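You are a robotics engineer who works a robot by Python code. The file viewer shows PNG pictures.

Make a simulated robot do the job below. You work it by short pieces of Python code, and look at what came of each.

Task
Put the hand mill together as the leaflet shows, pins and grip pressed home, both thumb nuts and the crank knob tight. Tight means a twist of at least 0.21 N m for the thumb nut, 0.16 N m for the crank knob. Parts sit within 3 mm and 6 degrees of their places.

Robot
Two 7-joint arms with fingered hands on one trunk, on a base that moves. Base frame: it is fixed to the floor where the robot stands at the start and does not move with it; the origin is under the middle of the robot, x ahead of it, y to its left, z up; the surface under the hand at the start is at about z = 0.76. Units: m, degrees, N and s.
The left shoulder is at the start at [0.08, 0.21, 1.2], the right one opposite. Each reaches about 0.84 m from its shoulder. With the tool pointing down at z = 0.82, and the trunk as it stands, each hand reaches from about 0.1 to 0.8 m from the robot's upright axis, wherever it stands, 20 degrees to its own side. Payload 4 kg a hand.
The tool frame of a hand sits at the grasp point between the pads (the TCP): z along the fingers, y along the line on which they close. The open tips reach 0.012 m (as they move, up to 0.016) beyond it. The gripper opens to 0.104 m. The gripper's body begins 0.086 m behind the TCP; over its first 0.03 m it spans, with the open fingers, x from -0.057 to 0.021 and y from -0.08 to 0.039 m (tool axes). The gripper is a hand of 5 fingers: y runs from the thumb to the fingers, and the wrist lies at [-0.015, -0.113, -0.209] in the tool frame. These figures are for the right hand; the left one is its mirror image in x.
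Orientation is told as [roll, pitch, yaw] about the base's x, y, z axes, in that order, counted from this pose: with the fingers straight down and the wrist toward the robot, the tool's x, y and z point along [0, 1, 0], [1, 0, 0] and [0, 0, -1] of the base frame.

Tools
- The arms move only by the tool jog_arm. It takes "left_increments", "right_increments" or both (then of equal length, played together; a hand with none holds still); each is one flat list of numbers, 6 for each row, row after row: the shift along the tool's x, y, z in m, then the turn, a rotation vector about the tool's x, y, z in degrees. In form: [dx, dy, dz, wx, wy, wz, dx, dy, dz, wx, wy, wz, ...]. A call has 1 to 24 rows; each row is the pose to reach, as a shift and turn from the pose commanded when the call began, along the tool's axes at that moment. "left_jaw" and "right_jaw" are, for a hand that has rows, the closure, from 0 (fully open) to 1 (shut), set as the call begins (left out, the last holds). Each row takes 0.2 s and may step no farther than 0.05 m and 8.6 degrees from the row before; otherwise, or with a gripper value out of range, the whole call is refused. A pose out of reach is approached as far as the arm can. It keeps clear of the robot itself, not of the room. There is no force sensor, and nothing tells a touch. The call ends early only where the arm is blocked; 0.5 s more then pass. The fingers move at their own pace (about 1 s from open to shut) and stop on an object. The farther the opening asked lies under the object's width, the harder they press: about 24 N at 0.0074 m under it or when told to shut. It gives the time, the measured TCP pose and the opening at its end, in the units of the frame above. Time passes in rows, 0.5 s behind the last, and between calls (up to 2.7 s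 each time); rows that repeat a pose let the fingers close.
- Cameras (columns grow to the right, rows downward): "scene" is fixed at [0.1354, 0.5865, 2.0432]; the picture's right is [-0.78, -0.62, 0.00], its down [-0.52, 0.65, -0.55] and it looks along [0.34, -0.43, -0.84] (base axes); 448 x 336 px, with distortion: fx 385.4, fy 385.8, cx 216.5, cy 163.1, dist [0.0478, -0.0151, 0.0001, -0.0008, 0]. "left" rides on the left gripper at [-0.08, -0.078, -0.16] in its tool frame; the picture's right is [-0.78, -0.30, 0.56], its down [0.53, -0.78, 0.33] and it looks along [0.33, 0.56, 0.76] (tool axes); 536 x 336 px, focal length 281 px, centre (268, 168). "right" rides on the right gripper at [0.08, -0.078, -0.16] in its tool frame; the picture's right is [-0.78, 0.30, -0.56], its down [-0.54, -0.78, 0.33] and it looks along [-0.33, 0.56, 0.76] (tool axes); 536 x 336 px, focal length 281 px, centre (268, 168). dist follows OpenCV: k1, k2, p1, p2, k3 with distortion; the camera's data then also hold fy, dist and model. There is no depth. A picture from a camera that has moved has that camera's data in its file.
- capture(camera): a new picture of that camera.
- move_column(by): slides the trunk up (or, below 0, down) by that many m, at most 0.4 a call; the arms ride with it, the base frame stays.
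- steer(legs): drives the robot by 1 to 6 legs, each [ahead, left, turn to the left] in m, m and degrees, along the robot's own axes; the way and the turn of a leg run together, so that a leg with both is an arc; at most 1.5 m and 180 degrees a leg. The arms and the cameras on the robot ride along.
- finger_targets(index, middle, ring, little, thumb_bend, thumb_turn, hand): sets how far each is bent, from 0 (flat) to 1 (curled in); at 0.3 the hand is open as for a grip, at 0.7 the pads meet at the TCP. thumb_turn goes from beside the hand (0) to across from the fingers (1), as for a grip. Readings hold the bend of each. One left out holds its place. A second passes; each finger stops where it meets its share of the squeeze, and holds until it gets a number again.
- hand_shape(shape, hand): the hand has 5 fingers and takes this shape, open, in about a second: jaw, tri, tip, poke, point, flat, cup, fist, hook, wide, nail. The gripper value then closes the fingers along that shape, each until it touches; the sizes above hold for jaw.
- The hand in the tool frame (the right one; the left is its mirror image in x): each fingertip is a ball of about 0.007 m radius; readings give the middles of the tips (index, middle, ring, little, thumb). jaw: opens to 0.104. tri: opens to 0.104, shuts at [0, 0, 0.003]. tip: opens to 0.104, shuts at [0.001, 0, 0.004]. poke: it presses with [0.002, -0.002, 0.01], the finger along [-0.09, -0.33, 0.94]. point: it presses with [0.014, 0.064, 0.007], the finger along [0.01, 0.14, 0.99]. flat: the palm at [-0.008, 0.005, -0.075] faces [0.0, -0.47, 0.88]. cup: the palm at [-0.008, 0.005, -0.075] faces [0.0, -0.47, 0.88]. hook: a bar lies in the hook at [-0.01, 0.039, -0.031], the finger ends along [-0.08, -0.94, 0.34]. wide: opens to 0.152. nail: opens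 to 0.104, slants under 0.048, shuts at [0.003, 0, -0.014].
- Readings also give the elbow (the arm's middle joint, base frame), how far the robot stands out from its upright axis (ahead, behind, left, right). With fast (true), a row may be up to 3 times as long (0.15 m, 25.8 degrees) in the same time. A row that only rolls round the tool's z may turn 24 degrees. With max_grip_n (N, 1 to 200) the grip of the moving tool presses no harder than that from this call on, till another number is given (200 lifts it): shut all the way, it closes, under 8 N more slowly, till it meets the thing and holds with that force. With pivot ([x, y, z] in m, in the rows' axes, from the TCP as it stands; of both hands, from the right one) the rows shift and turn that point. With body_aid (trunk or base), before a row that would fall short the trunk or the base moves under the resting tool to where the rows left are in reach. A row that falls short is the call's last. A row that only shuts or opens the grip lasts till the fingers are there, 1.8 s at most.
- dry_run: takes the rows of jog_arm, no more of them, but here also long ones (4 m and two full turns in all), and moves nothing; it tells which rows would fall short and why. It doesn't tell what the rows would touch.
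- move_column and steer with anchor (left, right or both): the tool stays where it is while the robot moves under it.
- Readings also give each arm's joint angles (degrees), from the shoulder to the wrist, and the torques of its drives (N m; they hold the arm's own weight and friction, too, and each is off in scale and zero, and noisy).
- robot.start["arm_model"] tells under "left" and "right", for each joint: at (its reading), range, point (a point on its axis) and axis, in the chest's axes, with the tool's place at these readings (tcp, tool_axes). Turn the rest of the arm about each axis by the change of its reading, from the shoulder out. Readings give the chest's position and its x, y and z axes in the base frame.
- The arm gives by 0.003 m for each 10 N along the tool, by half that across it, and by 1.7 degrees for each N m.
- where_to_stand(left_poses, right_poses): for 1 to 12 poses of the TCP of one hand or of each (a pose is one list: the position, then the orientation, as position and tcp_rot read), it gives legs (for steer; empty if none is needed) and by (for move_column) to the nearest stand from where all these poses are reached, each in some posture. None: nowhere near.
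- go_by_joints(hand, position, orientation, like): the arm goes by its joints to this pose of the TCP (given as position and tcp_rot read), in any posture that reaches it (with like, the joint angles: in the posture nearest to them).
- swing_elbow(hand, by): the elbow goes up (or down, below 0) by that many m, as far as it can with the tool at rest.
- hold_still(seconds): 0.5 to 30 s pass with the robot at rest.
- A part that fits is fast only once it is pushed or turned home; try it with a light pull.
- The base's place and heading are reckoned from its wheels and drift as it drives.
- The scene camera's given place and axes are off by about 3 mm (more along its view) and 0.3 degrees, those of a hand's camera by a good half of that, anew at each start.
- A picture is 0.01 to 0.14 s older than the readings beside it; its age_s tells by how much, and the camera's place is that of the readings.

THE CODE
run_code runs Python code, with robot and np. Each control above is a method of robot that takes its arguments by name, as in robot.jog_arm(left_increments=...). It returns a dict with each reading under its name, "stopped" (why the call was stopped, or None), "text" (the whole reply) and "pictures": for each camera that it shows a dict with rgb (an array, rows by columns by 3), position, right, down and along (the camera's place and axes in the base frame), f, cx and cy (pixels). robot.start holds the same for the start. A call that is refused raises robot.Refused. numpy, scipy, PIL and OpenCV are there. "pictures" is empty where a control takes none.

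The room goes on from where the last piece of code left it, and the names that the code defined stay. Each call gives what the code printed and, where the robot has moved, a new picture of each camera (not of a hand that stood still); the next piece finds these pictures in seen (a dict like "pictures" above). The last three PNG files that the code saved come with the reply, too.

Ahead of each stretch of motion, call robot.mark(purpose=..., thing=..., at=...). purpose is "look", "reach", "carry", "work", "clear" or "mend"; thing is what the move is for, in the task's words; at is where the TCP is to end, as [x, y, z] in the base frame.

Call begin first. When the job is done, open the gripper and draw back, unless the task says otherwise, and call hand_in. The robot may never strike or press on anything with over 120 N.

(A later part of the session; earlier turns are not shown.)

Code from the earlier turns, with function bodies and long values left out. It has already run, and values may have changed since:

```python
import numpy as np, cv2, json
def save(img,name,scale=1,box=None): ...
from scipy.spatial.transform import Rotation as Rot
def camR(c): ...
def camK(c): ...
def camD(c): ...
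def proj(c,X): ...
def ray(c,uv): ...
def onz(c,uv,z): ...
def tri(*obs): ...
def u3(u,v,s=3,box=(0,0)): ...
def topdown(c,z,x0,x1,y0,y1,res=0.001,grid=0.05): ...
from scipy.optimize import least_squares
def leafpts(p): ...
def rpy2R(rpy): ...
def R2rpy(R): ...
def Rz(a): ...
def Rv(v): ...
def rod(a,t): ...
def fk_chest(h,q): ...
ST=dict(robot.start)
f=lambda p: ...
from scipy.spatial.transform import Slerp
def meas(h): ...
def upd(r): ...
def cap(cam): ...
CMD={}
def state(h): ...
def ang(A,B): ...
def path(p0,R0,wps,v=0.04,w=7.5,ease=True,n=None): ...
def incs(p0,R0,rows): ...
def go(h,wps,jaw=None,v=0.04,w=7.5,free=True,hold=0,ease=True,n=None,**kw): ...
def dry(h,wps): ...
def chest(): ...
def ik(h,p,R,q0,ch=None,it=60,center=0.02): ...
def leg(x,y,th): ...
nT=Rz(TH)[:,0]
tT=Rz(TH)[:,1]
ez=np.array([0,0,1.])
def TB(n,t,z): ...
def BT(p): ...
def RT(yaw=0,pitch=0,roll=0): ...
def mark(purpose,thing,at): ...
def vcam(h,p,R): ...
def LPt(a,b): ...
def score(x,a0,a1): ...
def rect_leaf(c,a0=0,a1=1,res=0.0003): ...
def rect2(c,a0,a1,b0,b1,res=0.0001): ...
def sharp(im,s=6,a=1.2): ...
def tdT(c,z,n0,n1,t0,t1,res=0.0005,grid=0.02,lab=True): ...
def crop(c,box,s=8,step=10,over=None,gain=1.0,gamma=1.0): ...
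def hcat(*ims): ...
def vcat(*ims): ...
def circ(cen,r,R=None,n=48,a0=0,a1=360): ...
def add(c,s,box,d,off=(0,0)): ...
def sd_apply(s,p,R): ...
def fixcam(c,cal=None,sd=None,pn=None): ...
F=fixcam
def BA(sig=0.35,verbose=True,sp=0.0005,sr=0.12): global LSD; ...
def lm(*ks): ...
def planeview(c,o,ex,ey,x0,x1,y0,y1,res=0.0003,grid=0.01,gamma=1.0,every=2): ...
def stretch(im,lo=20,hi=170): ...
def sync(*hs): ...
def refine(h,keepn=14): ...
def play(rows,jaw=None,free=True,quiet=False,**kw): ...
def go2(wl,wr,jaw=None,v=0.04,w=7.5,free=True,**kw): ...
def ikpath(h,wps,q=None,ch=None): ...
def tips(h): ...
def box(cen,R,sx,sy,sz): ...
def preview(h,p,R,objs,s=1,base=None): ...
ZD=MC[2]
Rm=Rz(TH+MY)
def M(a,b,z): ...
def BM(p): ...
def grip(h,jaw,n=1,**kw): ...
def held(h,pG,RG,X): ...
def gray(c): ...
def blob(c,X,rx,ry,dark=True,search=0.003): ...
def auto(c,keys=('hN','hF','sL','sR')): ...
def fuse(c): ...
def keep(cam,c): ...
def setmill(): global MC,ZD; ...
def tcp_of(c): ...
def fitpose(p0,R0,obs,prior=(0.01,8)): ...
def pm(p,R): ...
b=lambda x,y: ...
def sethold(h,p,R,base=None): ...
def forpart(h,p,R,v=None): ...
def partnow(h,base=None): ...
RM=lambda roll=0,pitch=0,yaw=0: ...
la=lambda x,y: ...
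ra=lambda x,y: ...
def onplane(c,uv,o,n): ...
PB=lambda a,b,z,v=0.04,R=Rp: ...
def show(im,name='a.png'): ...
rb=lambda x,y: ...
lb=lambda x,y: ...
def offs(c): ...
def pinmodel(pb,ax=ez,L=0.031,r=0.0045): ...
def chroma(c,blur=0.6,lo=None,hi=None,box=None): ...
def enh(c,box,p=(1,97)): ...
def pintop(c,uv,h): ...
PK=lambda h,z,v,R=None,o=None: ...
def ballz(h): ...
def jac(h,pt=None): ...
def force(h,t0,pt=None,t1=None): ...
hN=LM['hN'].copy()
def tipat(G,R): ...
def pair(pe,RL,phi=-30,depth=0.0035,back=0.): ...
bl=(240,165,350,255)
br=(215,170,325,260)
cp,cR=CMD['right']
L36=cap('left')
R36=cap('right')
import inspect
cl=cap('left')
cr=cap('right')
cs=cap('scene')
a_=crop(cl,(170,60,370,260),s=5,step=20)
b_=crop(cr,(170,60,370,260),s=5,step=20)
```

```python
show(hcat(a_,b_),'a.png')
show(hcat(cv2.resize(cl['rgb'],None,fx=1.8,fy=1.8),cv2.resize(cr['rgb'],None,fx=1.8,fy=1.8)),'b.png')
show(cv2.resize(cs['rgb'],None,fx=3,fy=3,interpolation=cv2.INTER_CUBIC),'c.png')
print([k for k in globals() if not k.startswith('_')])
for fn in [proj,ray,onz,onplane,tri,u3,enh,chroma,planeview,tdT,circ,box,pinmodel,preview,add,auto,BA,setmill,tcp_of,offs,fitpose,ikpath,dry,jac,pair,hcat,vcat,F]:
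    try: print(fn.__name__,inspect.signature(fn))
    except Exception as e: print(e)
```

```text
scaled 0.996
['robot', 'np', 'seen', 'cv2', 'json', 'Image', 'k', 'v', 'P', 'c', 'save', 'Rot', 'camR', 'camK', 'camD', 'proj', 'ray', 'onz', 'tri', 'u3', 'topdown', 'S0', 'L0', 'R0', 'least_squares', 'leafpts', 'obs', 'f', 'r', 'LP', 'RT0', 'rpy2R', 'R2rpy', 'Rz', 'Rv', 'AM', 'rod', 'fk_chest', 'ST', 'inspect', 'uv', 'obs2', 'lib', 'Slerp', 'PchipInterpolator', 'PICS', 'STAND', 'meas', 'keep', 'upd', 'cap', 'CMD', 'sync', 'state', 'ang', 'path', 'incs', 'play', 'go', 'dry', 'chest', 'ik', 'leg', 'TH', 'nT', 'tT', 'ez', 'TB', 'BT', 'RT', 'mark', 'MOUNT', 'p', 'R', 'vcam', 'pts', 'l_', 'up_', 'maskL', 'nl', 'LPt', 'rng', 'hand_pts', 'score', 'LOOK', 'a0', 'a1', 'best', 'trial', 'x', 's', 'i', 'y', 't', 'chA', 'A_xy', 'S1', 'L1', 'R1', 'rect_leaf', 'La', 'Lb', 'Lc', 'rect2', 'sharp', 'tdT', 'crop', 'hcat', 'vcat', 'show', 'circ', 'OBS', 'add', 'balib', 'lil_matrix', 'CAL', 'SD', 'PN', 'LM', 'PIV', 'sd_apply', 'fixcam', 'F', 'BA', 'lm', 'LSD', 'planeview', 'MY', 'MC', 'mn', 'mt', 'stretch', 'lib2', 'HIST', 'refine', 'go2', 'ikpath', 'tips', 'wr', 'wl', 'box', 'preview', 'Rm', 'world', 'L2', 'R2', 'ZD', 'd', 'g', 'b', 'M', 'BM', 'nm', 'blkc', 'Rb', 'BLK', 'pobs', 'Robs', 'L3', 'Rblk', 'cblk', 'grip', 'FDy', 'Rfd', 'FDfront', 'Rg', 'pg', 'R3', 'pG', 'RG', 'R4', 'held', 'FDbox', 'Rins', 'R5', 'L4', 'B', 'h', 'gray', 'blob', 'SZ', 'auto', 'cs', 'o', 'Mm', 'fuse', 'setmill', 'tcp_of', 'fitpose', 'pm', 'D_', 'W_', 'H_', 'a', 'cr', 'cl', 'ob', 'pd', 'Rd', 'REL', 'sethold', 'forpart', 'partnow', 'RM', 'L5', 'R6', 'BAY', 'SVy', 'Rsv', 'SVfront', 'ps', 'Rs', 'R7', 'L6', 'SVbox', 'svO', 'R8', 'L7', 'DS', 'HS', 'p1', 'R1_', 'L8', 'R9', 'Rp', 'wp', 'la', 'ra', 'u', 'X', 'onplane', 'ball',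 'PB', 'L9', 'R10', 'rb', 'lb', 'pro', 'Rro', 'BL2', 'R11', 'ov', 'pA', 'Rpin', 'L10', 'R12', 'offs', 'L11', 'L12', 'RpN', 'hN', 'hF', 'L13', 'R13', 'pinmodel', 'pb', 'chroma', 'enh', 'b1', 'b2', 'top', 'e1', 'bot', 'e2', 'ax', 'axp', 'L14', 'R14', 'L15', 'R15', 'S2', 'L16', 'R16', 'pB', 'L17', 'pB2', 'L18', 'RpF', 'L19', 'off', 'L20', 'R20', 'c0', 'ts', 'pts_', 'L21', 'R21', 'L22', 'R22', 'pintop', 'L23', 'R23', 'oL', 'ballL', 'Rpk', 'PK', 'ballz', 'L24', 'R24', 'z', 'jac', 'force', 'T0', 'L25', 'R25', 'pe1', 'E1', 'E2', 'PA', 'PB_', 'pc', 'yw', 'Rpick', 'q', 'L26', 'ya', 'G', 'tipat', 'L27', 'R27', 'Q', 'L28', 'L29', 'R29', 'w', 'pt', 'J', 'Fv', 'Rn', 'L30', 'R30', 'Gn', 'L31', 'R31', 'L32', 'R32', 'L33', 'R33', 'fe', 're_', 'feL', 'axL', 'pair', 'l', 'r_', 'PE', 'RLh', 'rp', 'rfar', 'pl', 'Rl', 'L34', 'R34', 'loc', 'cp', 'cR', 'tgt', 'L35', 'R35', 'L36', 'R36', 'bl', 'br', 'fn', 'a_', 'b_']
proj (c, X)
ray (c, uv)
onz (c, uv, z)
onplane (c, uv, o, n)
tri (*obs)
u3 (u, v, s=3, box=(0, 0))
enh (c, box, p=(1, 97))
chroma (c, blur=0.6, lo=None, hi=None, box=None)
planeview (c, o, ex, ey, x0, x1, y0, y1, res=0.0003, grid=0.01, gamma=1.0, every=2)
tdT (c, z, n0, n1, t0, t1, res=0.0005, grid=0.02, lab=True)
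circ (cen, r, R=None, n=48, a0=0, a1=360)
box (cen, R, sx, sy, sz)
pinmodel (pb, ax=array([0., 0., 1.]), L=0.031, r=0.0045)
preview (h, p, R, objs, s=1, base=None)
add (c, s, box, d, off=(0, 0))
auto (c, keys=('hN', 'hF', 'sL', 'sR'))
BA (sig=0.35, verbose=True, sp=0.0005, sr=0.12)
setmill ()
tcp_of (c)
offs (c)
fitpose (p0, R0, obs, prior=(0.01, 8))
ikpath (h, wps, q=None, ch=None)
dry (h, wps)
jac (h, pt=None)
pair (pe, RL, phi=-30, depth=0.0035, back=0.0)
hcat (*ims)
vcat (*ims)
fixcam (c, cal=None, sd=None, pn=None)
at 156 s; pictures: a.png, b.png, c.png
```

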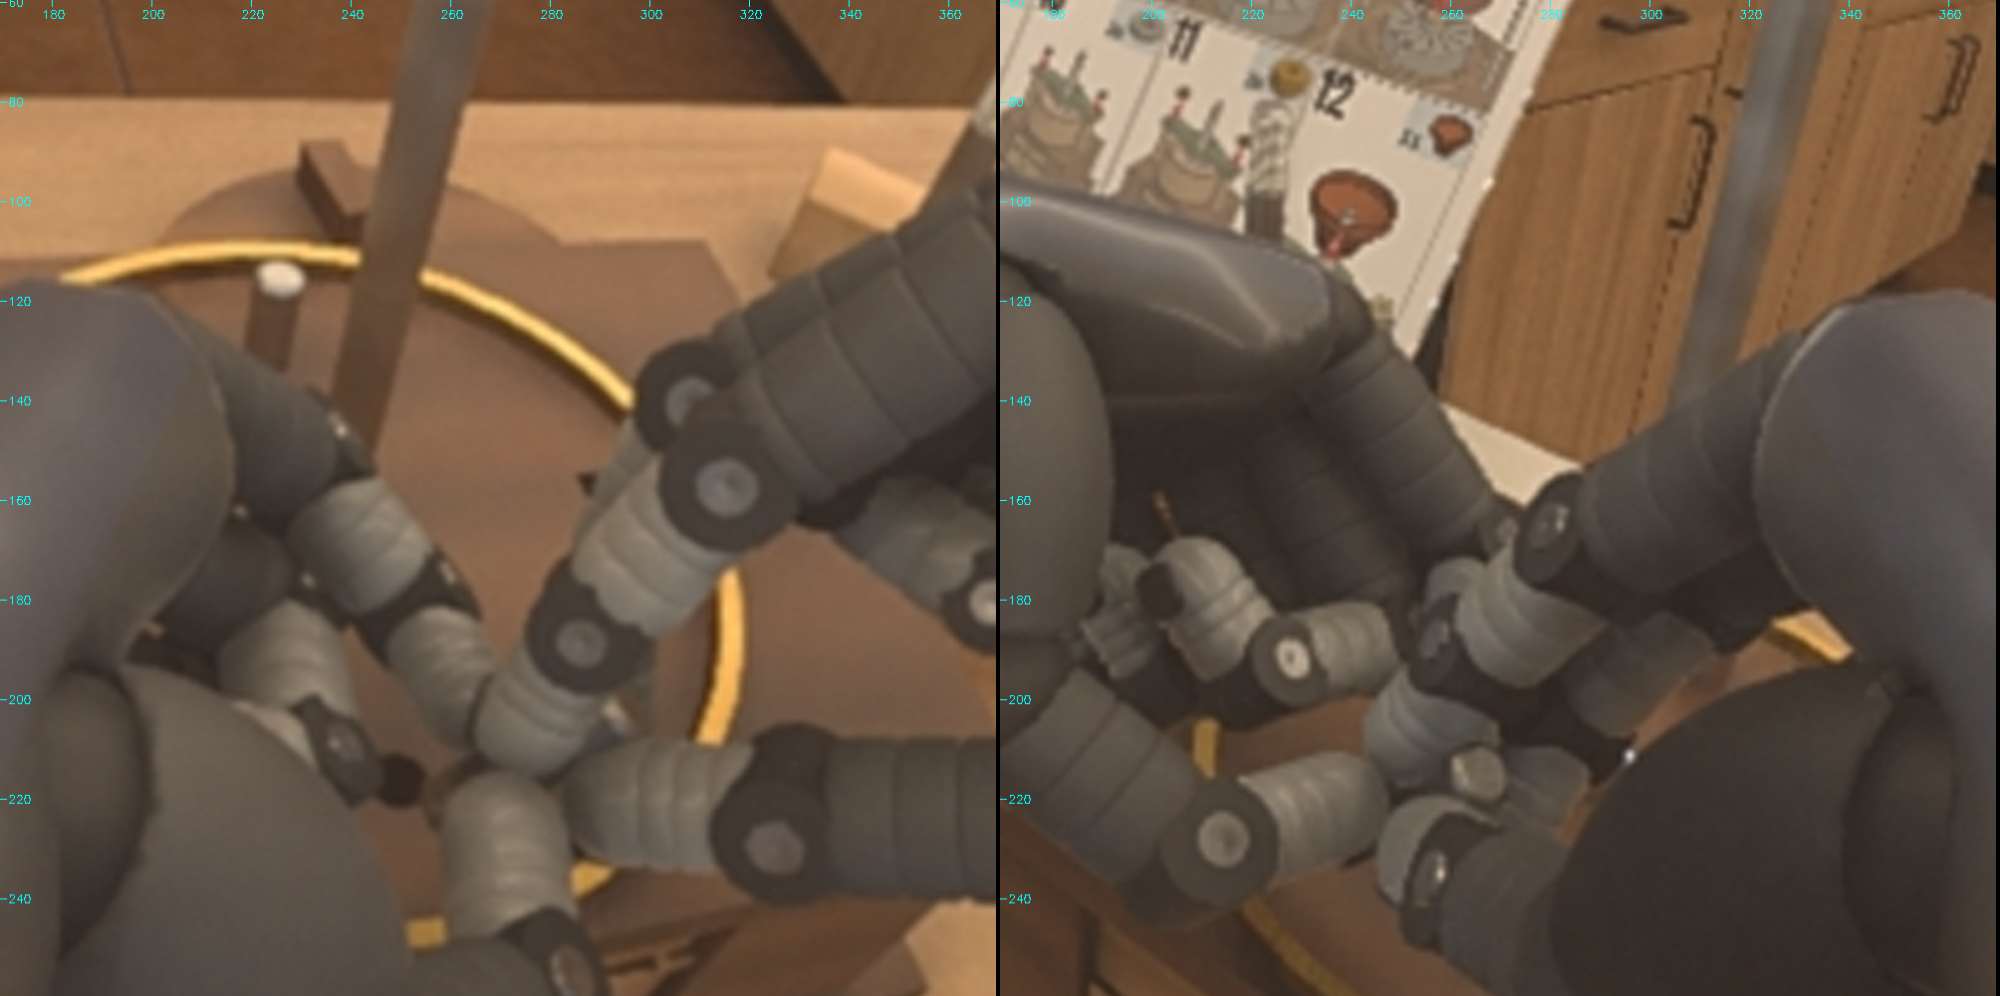

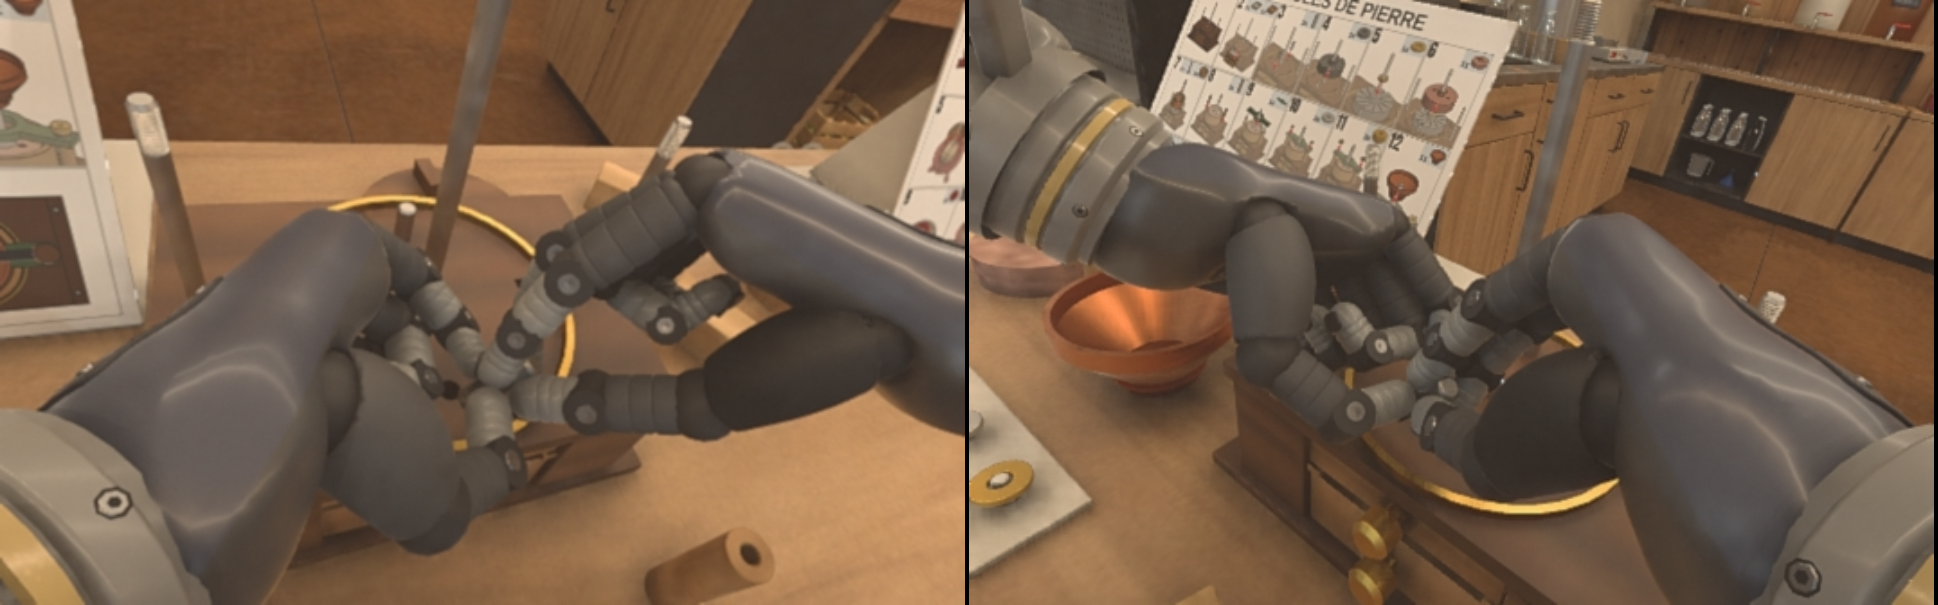

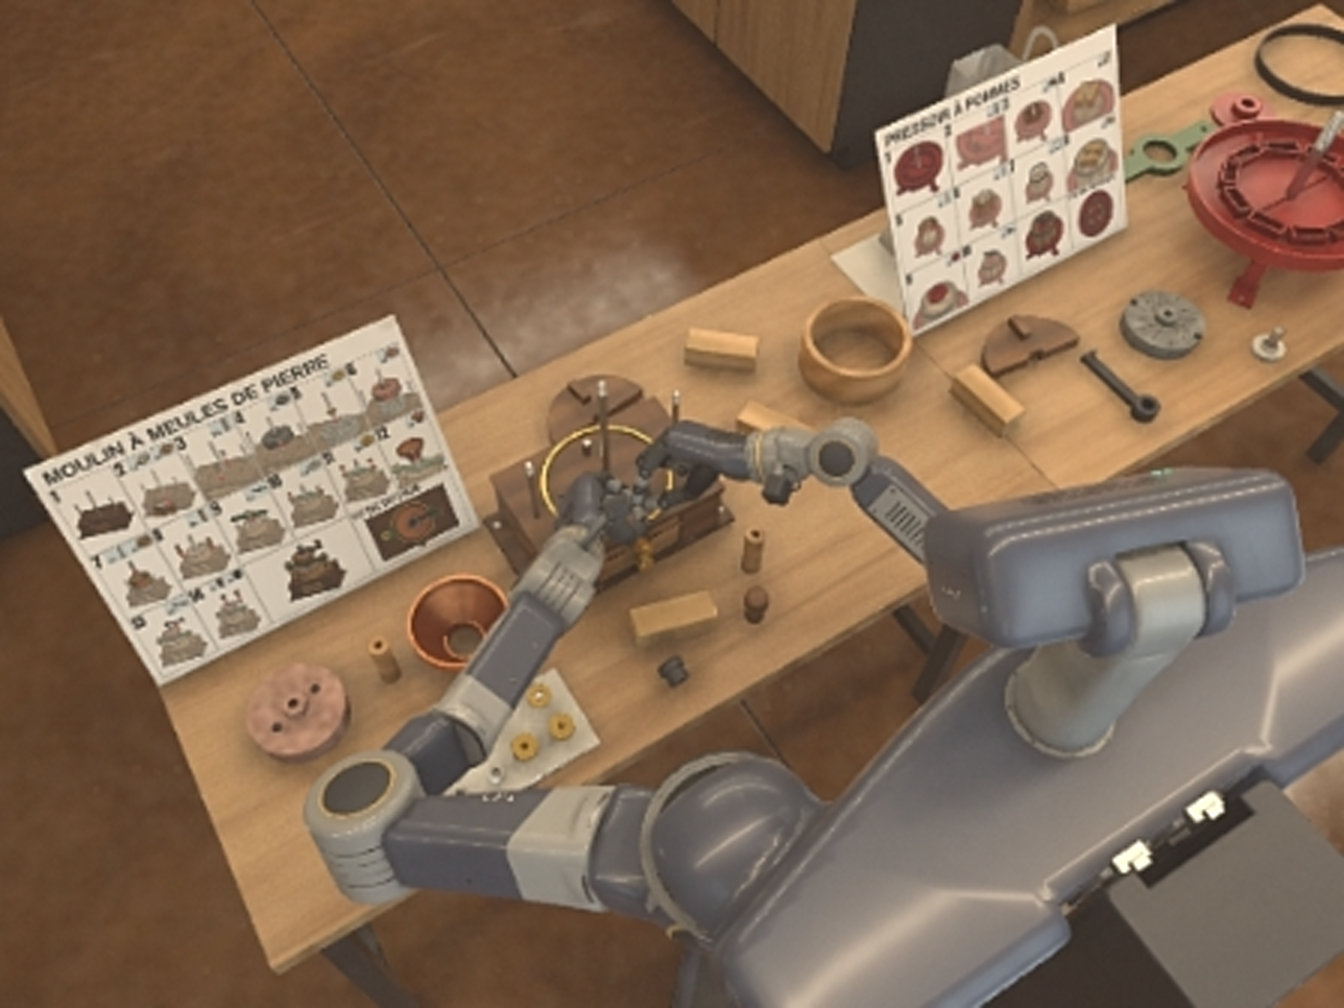

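```python
p0,R0_=CMD['left']
pobsL=M(-0.145,0.10,0.865);RobsL=RT(0,-20)
wps=[(p0-0.025*R0_[:,2],R0_,0.02),(M(-0.115,0.06,0.915),RT(0,-8,-35)),(pobsL,RobsL)]
print(ikpath('left',wps))
print(dry('left',wps))
show(preview('left',pobsL,RobsL,[circ(hN,0.005),circ(M(0,0,ZD),0.078),np.array([M(0,0,ZD),M(0,0,1.04)])]+pinmodel(hN+0.01*ez),s=2),'a.png')
```

```text
left [0.5573 0.2537 0.9058] [  47.   68. -105.   89.   62.  -17.   69.] err 0.0 0.0 elbow [0.26 0.65 1.09]
left [0.513  0.2994 0.915 ] [ 62.  55. -98. 107.  38. -39.  64.] err 0.0 0.0 elbow [0.18 0.66 1.03]
left [0.4826 0.339  0.865 ] [  65.   34. -109.  114.  -15.  -67.   60.] err 0.0 0.0 elbow [0.14 0.6  0.96]
[  64.903    33.9826 -109.2653  114.1075  -15.017   -66.6369   59.8676]
every row is in reach
left fingertips at the last pose, as now bent (base frame): [[0.572, 0.144, 0.879], [0.553, 0.165, 0.914], [0.555, 0.182, 0.92], [0.556, 0.193, 0.925], [0.554, 0.152, 0.875]]
{'stopped': None, 'text': 'every row is in reach\nleft fingertips at the last pose, as now bent (base frame): [[0.572, 0.144, 0.879], [0.553, 0.165, 0.914], [0.555, 0.182, 0.92], [0.556, 0.193, 0.925], [0.554, 0.152, 0.875]]', 'every row is in reach': '', 'left fingertips at the last pose, as now bent (base frame)': [[0.572, 0.144, 0.879], [0.553, 0.165, 0.914], [0.555, 0.182, 0.92], [0.556, 0.193, 0.925], [0.554, 0.152, 0.875]], 'pictures': {}}
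at 156 s; pictures: scene, a.png
```

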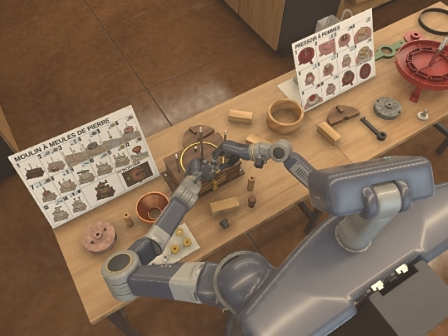

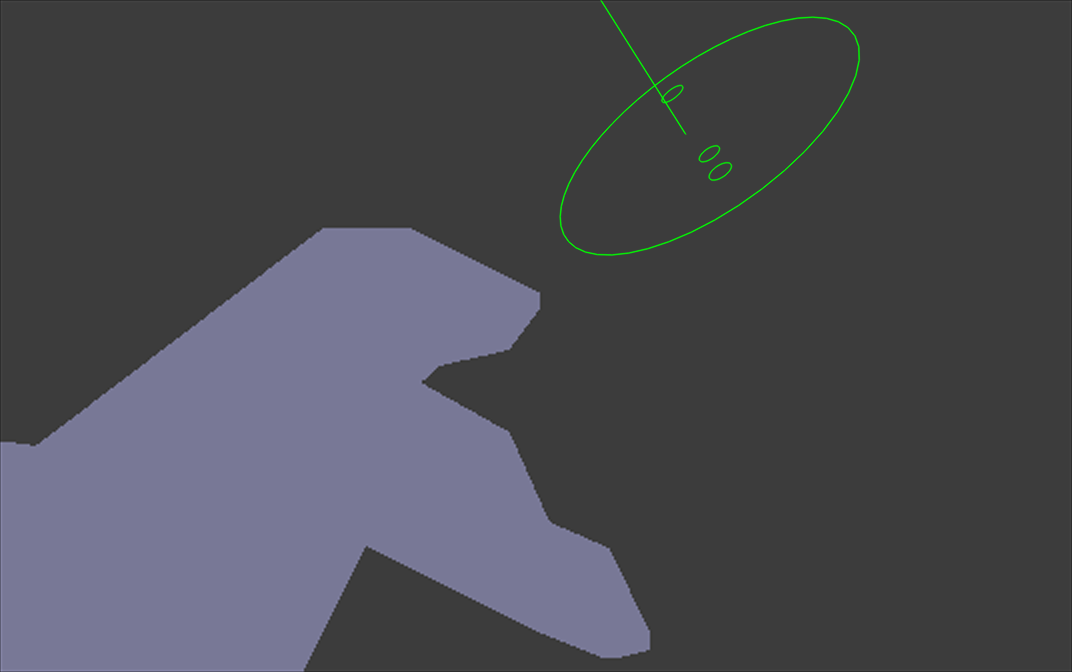

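```python
mark('clear','pin',pobsL)
grip('left',0.72,n=1)
go('left',wps,v=0.035)
state('left');state('right');print(ST['right_fingertips'])
L37=cap('left');R37=cap('right')
pR,RR=CMD['right']
pc_=pR+0.012*RR[:,2]
def around(c,X,w=40,s=10,**kw):
    u,v=proj(c,np.asarray(X).reshape(-1,3))[0];bx=(int(u-w),int(v-w),int(u+w),int(v+w));print('box',bx,'s',s);return crop(c,bx,s=s,**kw)
show(hcat(around(F(L37),pc_),around(F(R37),pc_)),'a.png')
```

```text
left grip w 0.0288 bend [0.71, 0.93, 0.96, 0.97, 0.5, 1.0] err [0.5 0.5 0.4] t 157.1
[[-0.0021  0.0207 -0.0139]
 [ 0.0095 -0.0038 -0.0467]
 [ 0.0243 -0.006  -0.0556]
 [ 0.0366 -0.007  -0.063 ]
 [-0.0022 -0.0238 -0.015 ]]
left T [0.4833 0.3396 0.8645] w 0.0289 err mm [ 0.7  0.6 -0.5] deg [ 0.   0.1 -0.2] t 159.6
left t 159.6 pos [0.5716 0.1489 0.8645] rpy [0.0, -19.9, -20.7] w 0.0289 q [48.4, 63.0, -119.1, 114.7, -6.3, -72.8, 93.0] bend [0.71, 0.93, 0.95, 0.96, 0.5, 1.0]
right t 159.6 pos [0.5981 0.0213 0.9083] rpy [33.5, -24.0, -0.1] w 0.0 q [27.9, 21.2, -43.6, 90.7, 54.4, -47.5, -8.3] bend [0.68, 0.72, 1.0, 1.0, 0.71, 1.0]
[[0.01, 0.0052, 0.0048], [-0.0091, 0.0005, 0.0017], [-0.0242, -0.0032, -0.0652], [-0.0367, -0.0054, -0.071], [0.0004, -0.0046, 0.001]]
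pic 95 left
pic 96 right
box (305, 6, 385, 86) s 10
box (214, 182, 294, 262) s 10
at 160 s; pictures: scene, left, a.png
```

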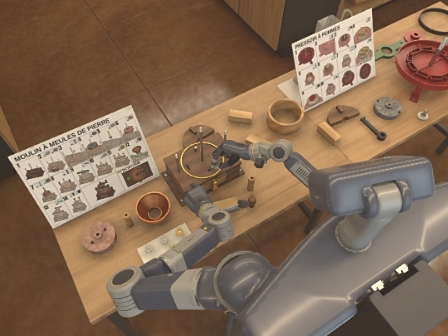

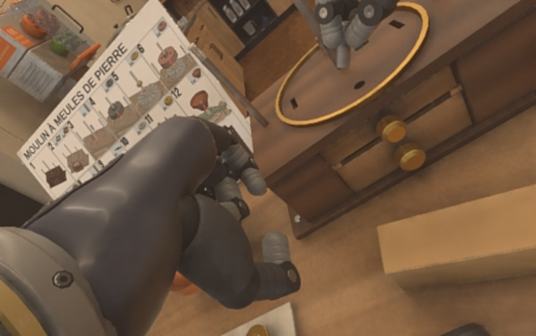

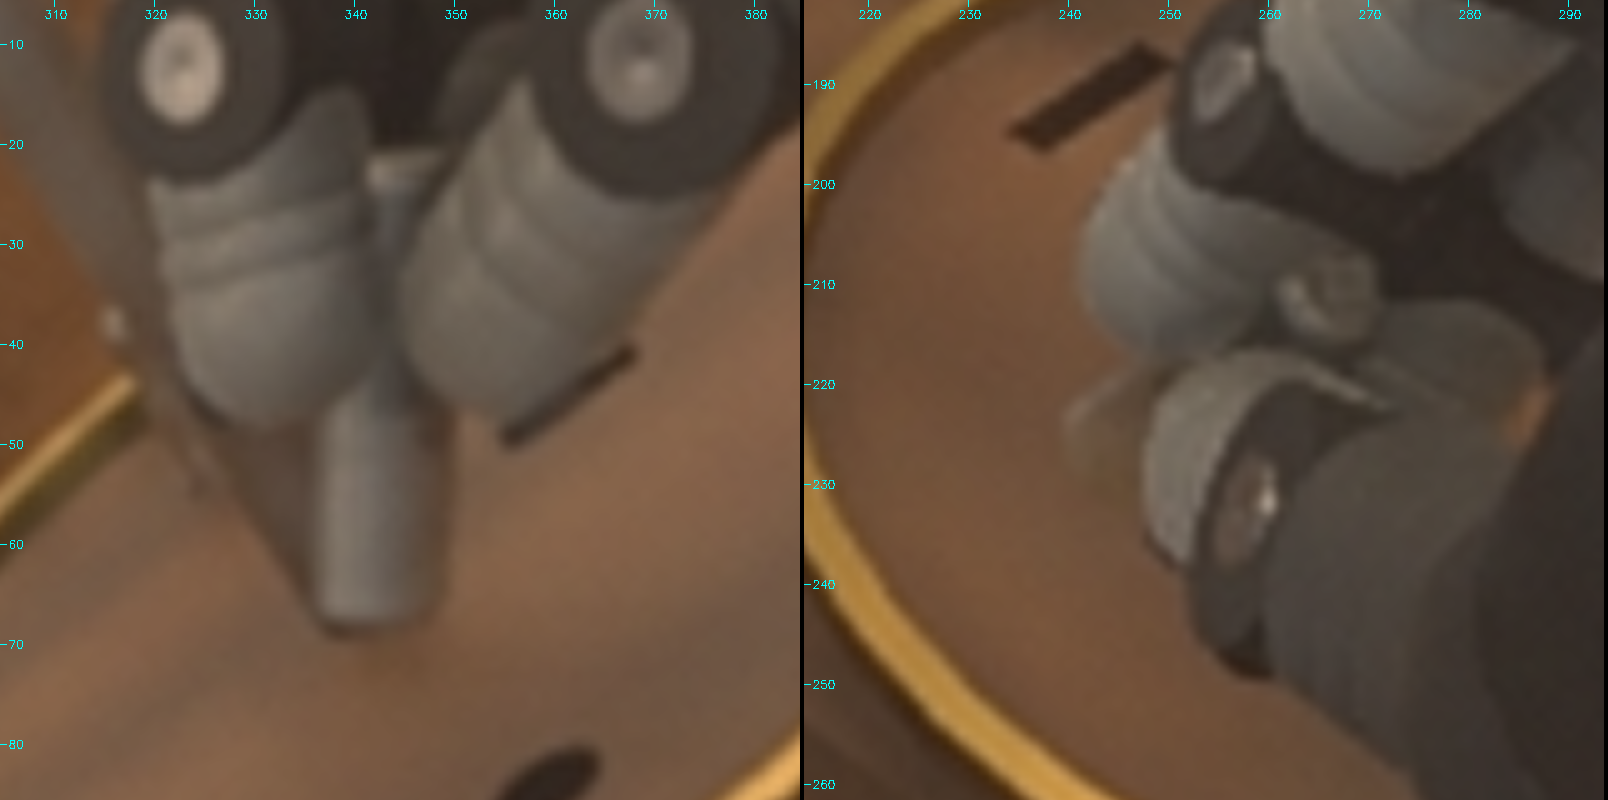

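```python
bl=(305,6);br=(214,182)
cl=F(L37);cr=F(R37)
top,e1=tri((cl,u3(425,172,10,bl)),(cr,u3(1325-804,297,10,br)))[:2]
bot,e2=tri((cl,u3(378,612,10,bl)),(cr,u3(1105-804,440,10,br)))[:2]
pR,RR=tcp_of(cr)
print(e1,e2,np.linalg.norm(top-bot))
print('top',(RR.T@(top-pR)*1000).round(1),'bot',(RR.T@(bot-pR)*1000).round(1))
ax=(top-bot)/np.linalg.norm(top-bot)
ov=pinmodel(bot,ax,L=np.linalg.norm(top-bot),r=0.004)
print(np.linalg.norm(bot-cl['position']))
show(hcat(around(cl,pc_,over=ov),around(cr,pc_,over=ov,gamma=0.7)),'a.png')
```

```text
[[-1.7, -0.5], [0.3, 1.7]] [[-0.9, -0.2], [0.1, 0.9]] 0.029736501091619384
top [ 1.7  3.6 -3.6] bot [ 0.7 -0.5 25.9]
0.2266654741324813
box (305, 6, 385, 86) s 10
box (214, 182, 294, 262) s 10
at 160 s; pictures: a.png
```

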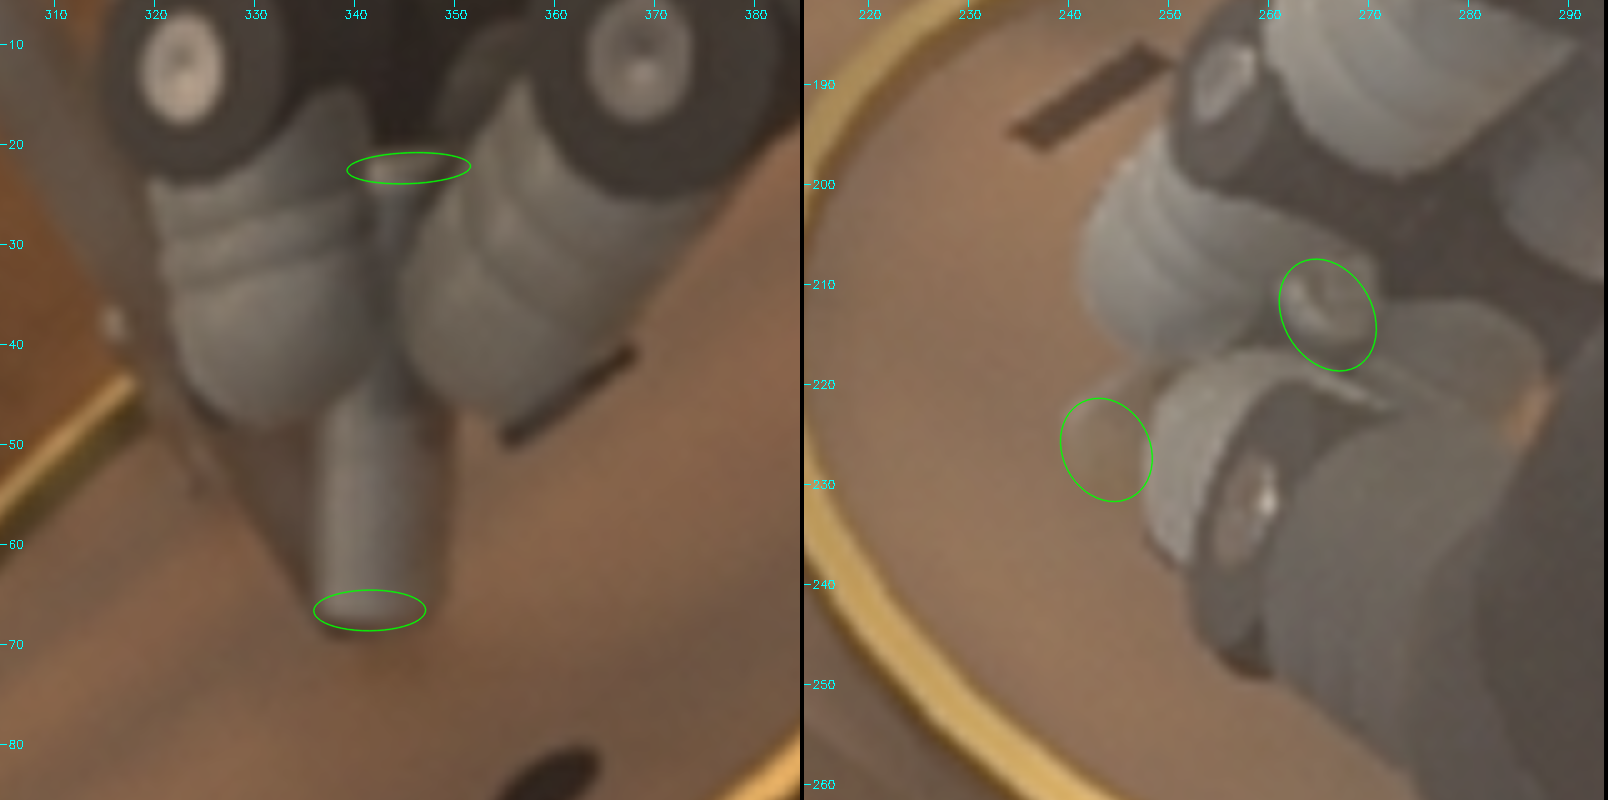

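```python
def align(a,b):
    a=a/np.linalg.norm(a);b=b/np.linalg.norm(b);v=np.cross(a,b);s=np.linalg.norm(v)
    return np.eye(3) if s<1e-9 else Rot.from_rotvec(v/s*np.arctan2(s,a@b)).as_matrix()
botT=RR.T@(bot-pR);axT=RR.T@ax
Rb_=RT(-60);Rb_=align(Rb_@axT,ez)@Rb_
pt_=hN+0.007*ez-Rb_@botT
print(BM(pt_),BM(hN))
p0,R0_=CMD['right']
Rmid=Slerp([0,1],Rot.from_matrix([R0_,Rb_]))(0.65).as_matrix()
wps=[(M(-0.068,-0.003,0.905),Rmid),(pt_+0.004*ez,Rb_),(pt_,Rb_,0.01)]
ikpath('right',wps);print(dry('right',wps)['text'][:300])
mark('carry','pin',pt_)
go('right',wps,v=0.03,w=7,max_grip_n=12)
state('right');print(ST['right_fingertips'])
L38=cap('left');R38=cap('right');cl=F(L38);cr=F(R38)
pR,RR=tcp_of(cr)
ov=pinmodel(pR+RR@botT,RR@axT,L=0.030,r=0.0045)+[(circ(hN,0.005),(255,0,0))]
show(hcat(around(cl,hN+0.015*ez,w=32,s=14,over=ov),around(cr,hN+0.015*ez,w=32,s=14,over=ov,gamma=0.7)),'a.png')
show(hcat(around(cl,hN+0.015*ez,w=32,s=14),around(cr,hN+0.015*ez,w=32,s=14,gamma=0.7)),'b.png')
```

```text
[-0.0526  0.0021  0.8867] [-0.0497  0.0002  0.8541]
right [0.5607 0.2369 0.905 ] [-18.  34. -27.  85. -25. -89.  75.] err 0.0 0.0 elbow [0.23 0.05 0.94]
right [0.5761 0.2422 0.8907] [-47.  56.  18.  45. -60. -98.  88.] err 0.0 0.0 elbow [0.24 0.19 1.02]
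right [0.5761 0.2422 0.8867] [-50.  56.  26.  44. -67. -96.  88.] err 0.0 0.0 elbow [0.23 0.2  1.02]
every row is in reach
right fingertips at the last pose, as now bent (base frame): [[0.635, 0.02, 0.882], [0.615, 0.023, 0.884], [0.595, 0.033, 0.95], [0.583, 0.034, 0.954], [0.623, 0.03, 0.884]]
every row is in reach
right fingertips at the last pose, as now bent (base frame): [[0.635, 0.02, 0.882], [0.615, 0.023, 0.884], [0.595, 0.033, 0.95], [0.583, 0.034, 0.954], [0.623, 0.03, 0.884]]
right T [0.5752 0.2423 0.8861] w 0.0 err mm [-0.9  0.1 -0.6] deg [-0.1  0.1  0.1] t 163.0
right t 163.0 pos [0.6236 0.0255 0.8861] rpy [1.8, -8.0, -80.5] w 0.0 q [-29.1, 56.3, -29.2, 46.2, -20.9, -108.6, 99.9] bend [0.66, 0.73, 1.0, 1.0, 0.7, 1.0]
[[0.01, 0.0052, 0.0048], [-0.0094, -0.0013, 0.0024], [-0.0242, -0.0032, -0.0652], [-0.0367, -0.0054, -0.071], [-0.0002, -0.0061, 0.0018]]
pic 97 left
pic 98 right
box (318, 38, 382, 102) s 14
box (216, 188, 280, 252) s 14
box (318, 38, 382, 102) s 14
box (216, 188, 280, 252) s 14
at 163 s; pictures: scene, right, a.png, b.png
```

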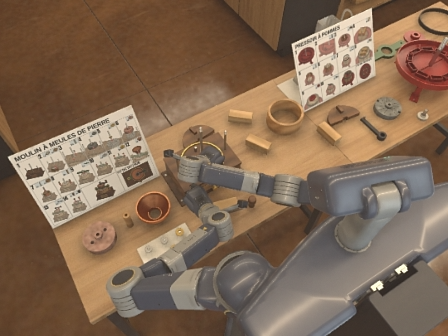

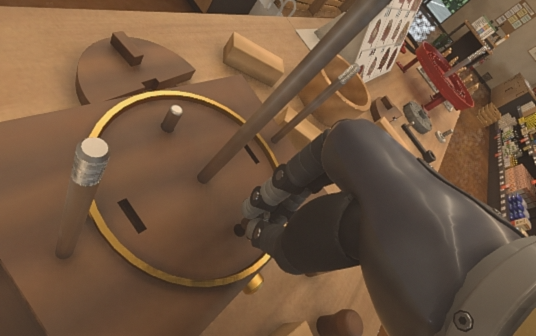

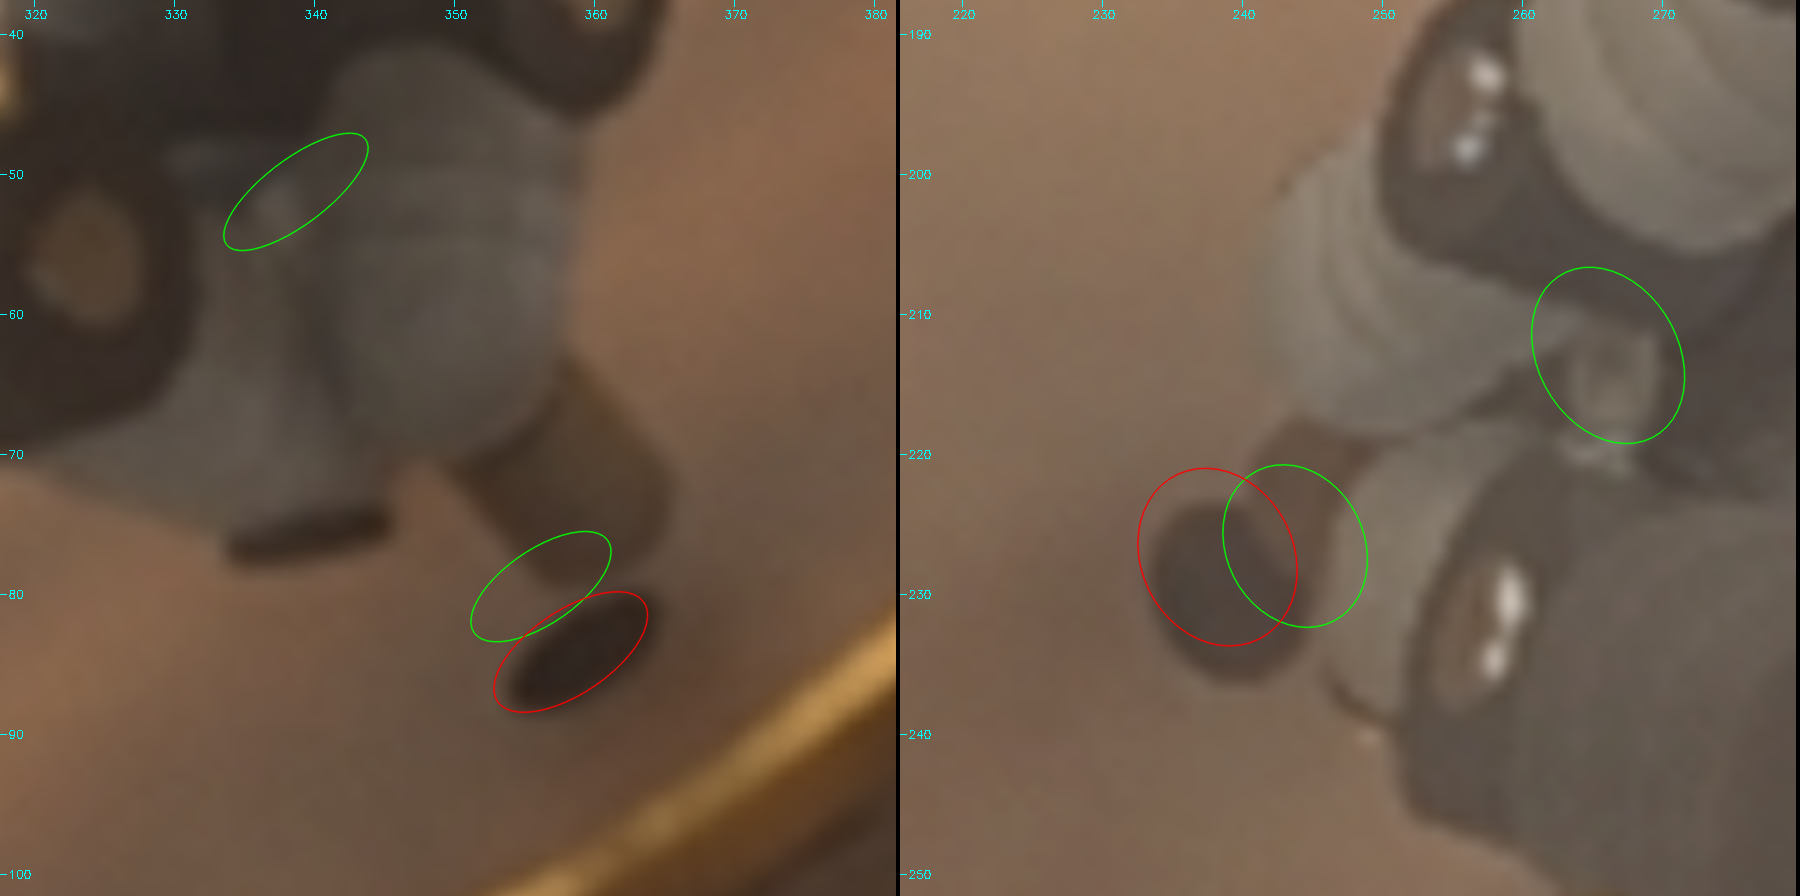

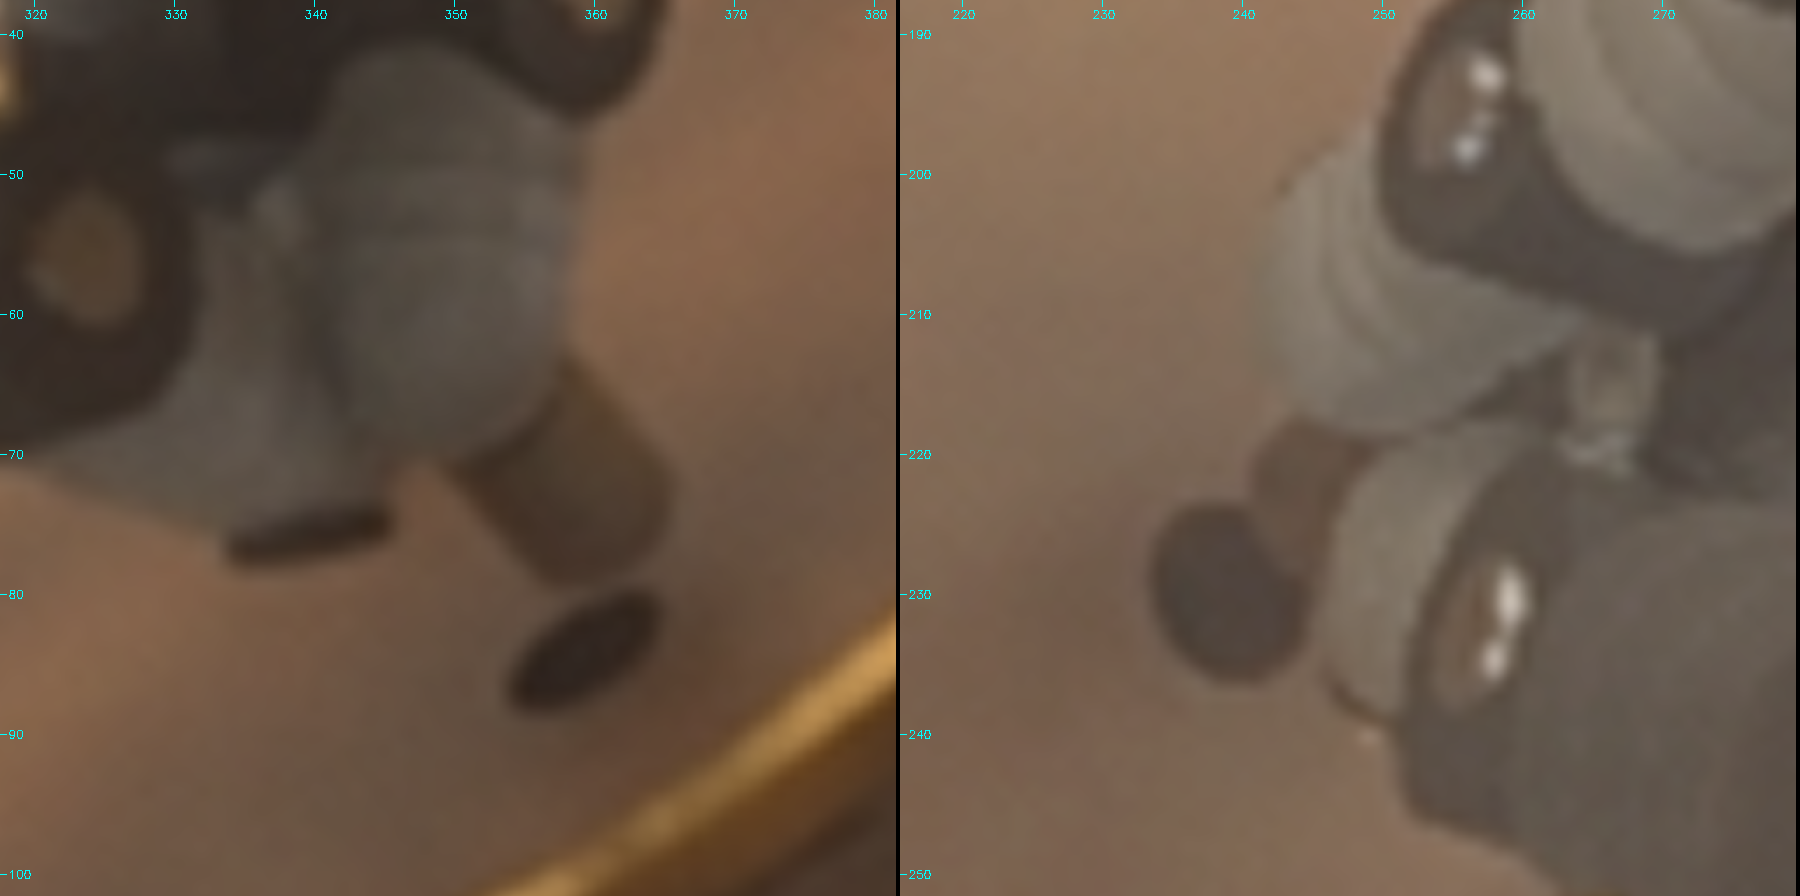

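```python
from scipy.spatial import ConvexHull
def basis(ax):
    ax=ax/np.linalg.norm(ax);e1=np.cross(tT if abs(ax@tT)<0.9 else nT,ax);e1/=np.linalg.norm(e1);return np.c_[e1,np.cross(ax,e1),ax]
def revolve(p,ax,prof,n=48):
    B_=basis(ax);th=np.linspace(0,2*np.pi,n,endpoint=False)
    return np.vstack([p+(B_@np.c_[r*np.cos(th),r*np.sin(th),np.full(n,z)].T).T for r,z in prof])
def hulld(c,X,uv):
    H=ConvexHull(proj(c,X));return (np.asarray(uv)@H.equations[:,:2].T+H.equations[:,2]).max(1)
def hullpts(c,X):
    H=ConvexHull(proj(c,X));return X[np.r_[H.vertices,H.vertices[0]]]
def nudge(c,X,uv):
    """turn a camera a little so that X falls on uv"""
    d0=ray(c,uv);d0=np.ravel(d0[1] if isinstance(d0,tuple) else d0);d1=X-c['position'];A_=align(d0,d1);c=dict(c)
    for k in ('right','down','along'): c[k]=A_@np.asarray(c[k])
    return c
def U(pts,s,bx,dx=0): return np.array([u3(x-dx,y,s,bx) for x,y in pts])
PINP=[(0.0037,0),(0.005,0.0013),(0.005,0.029),(0.0037,0.0303)]
bl=(318,38);br=(216,188)
cl=nudge(F(L38),hN,u3(585,652,14,bl));cr=nudge(F(R38),hN,u3(1228-900,592,14,br))
print(proj(cl,hN),u3(585,652,14,bl))
ul=U([(450,480),(535,575),(578,368),(668,475),(570,587),(620,572),(655,540),(672,500)],14,bl)
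ur=U([(1290,425),(1255,465),(1248,490),(1262,540),(1295,575)],14,br,900)
def fitpin(obs,b0,a0,extra=None,sa=6):
    def f(x):
        b=b0+x[:3]*1e-3;a=Rot.from_rotvec(np.radians([x[3],x[4],0])).as_matrix()@a0
        X=revolve(b,a,[(r+x[5]*1e-3,z) for r,z in PINP])
        return np.concatenate([hulld(c,X,u)/0.3 for c,u in obs]+[x[:3]/5,x[3:5]/sa,[x[5]/0.3]]+([extra(b,a)] if extra else []))
    s=least_squares(f,np.zeros(6),diff_step=None,x_scale=1,method='lm' );x=s.x
    print('res',s.fun.round(1),'sd',np.sqrt(np.diag(np.linalg.inv(s.jac.T@s.jac))).round(2),'dr',x[5].round(2))
    return b0+x[:3]*1e-3,Rot.from_rotvec(np.radians([x[3],x[4],0])).as_matrix()@a0
pb_,pa_=fitpin([(cl,ul),(cr,ur)],hN+0.009*ez,ez,extra=lambda b,a:(proj(cr,b+0.0303*a).ravel()-u3(1610-900,385,14,br))/1.0)
print('bottom-hole',(BT(pb_-hN)*1000).round(1),'axis',np.degrees(BT(pa_))[:2].round(1))
X=revolve(pb_,pa_,PINP)
show(hcat(*[around(c,hN+0.015*ez,w=32,s=14,gamma=0.7,over=[hullpts(c,X),circ(pb_+0.0303*pa_,0.0037,basis(pa_)),(circ(hN,0.005),(255,0,0))]) for c in (cl,cr)]),'a.png')
pR,RR=tcp_of(F(R38));print((RR.T@(pb_-pR)*1000).round(1),(RR.T@(pb_+0.0303*pa_-pR)*1000).round(1))
```

```text
[359.3214  84.1071] (359.32142857142856, 84.10714285714286)
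res [ 0.1 -0.4 -0.7 -0.1 -0.7 -0.2  0.3  0.5 -0.4  0.   0.6  0.  -0.1 -0.1
 -1.  -0.9 -1.4 -0.2 -1.2 -0.5 -0.1] sd [0.17 0.17 0.21 1.13 1.39 0.11] dr -0.37
bottom-hole [ 1.1 -4.7  4.6] axis [-4.2  7.2]
box (319, 38, 383, 102) s 14
box (217, 191, 281, 255) s 14
[ 0.9  4.4 27.9] [ 1.8  4.2 -2.4]
at 163 s; pictures: a.png
```

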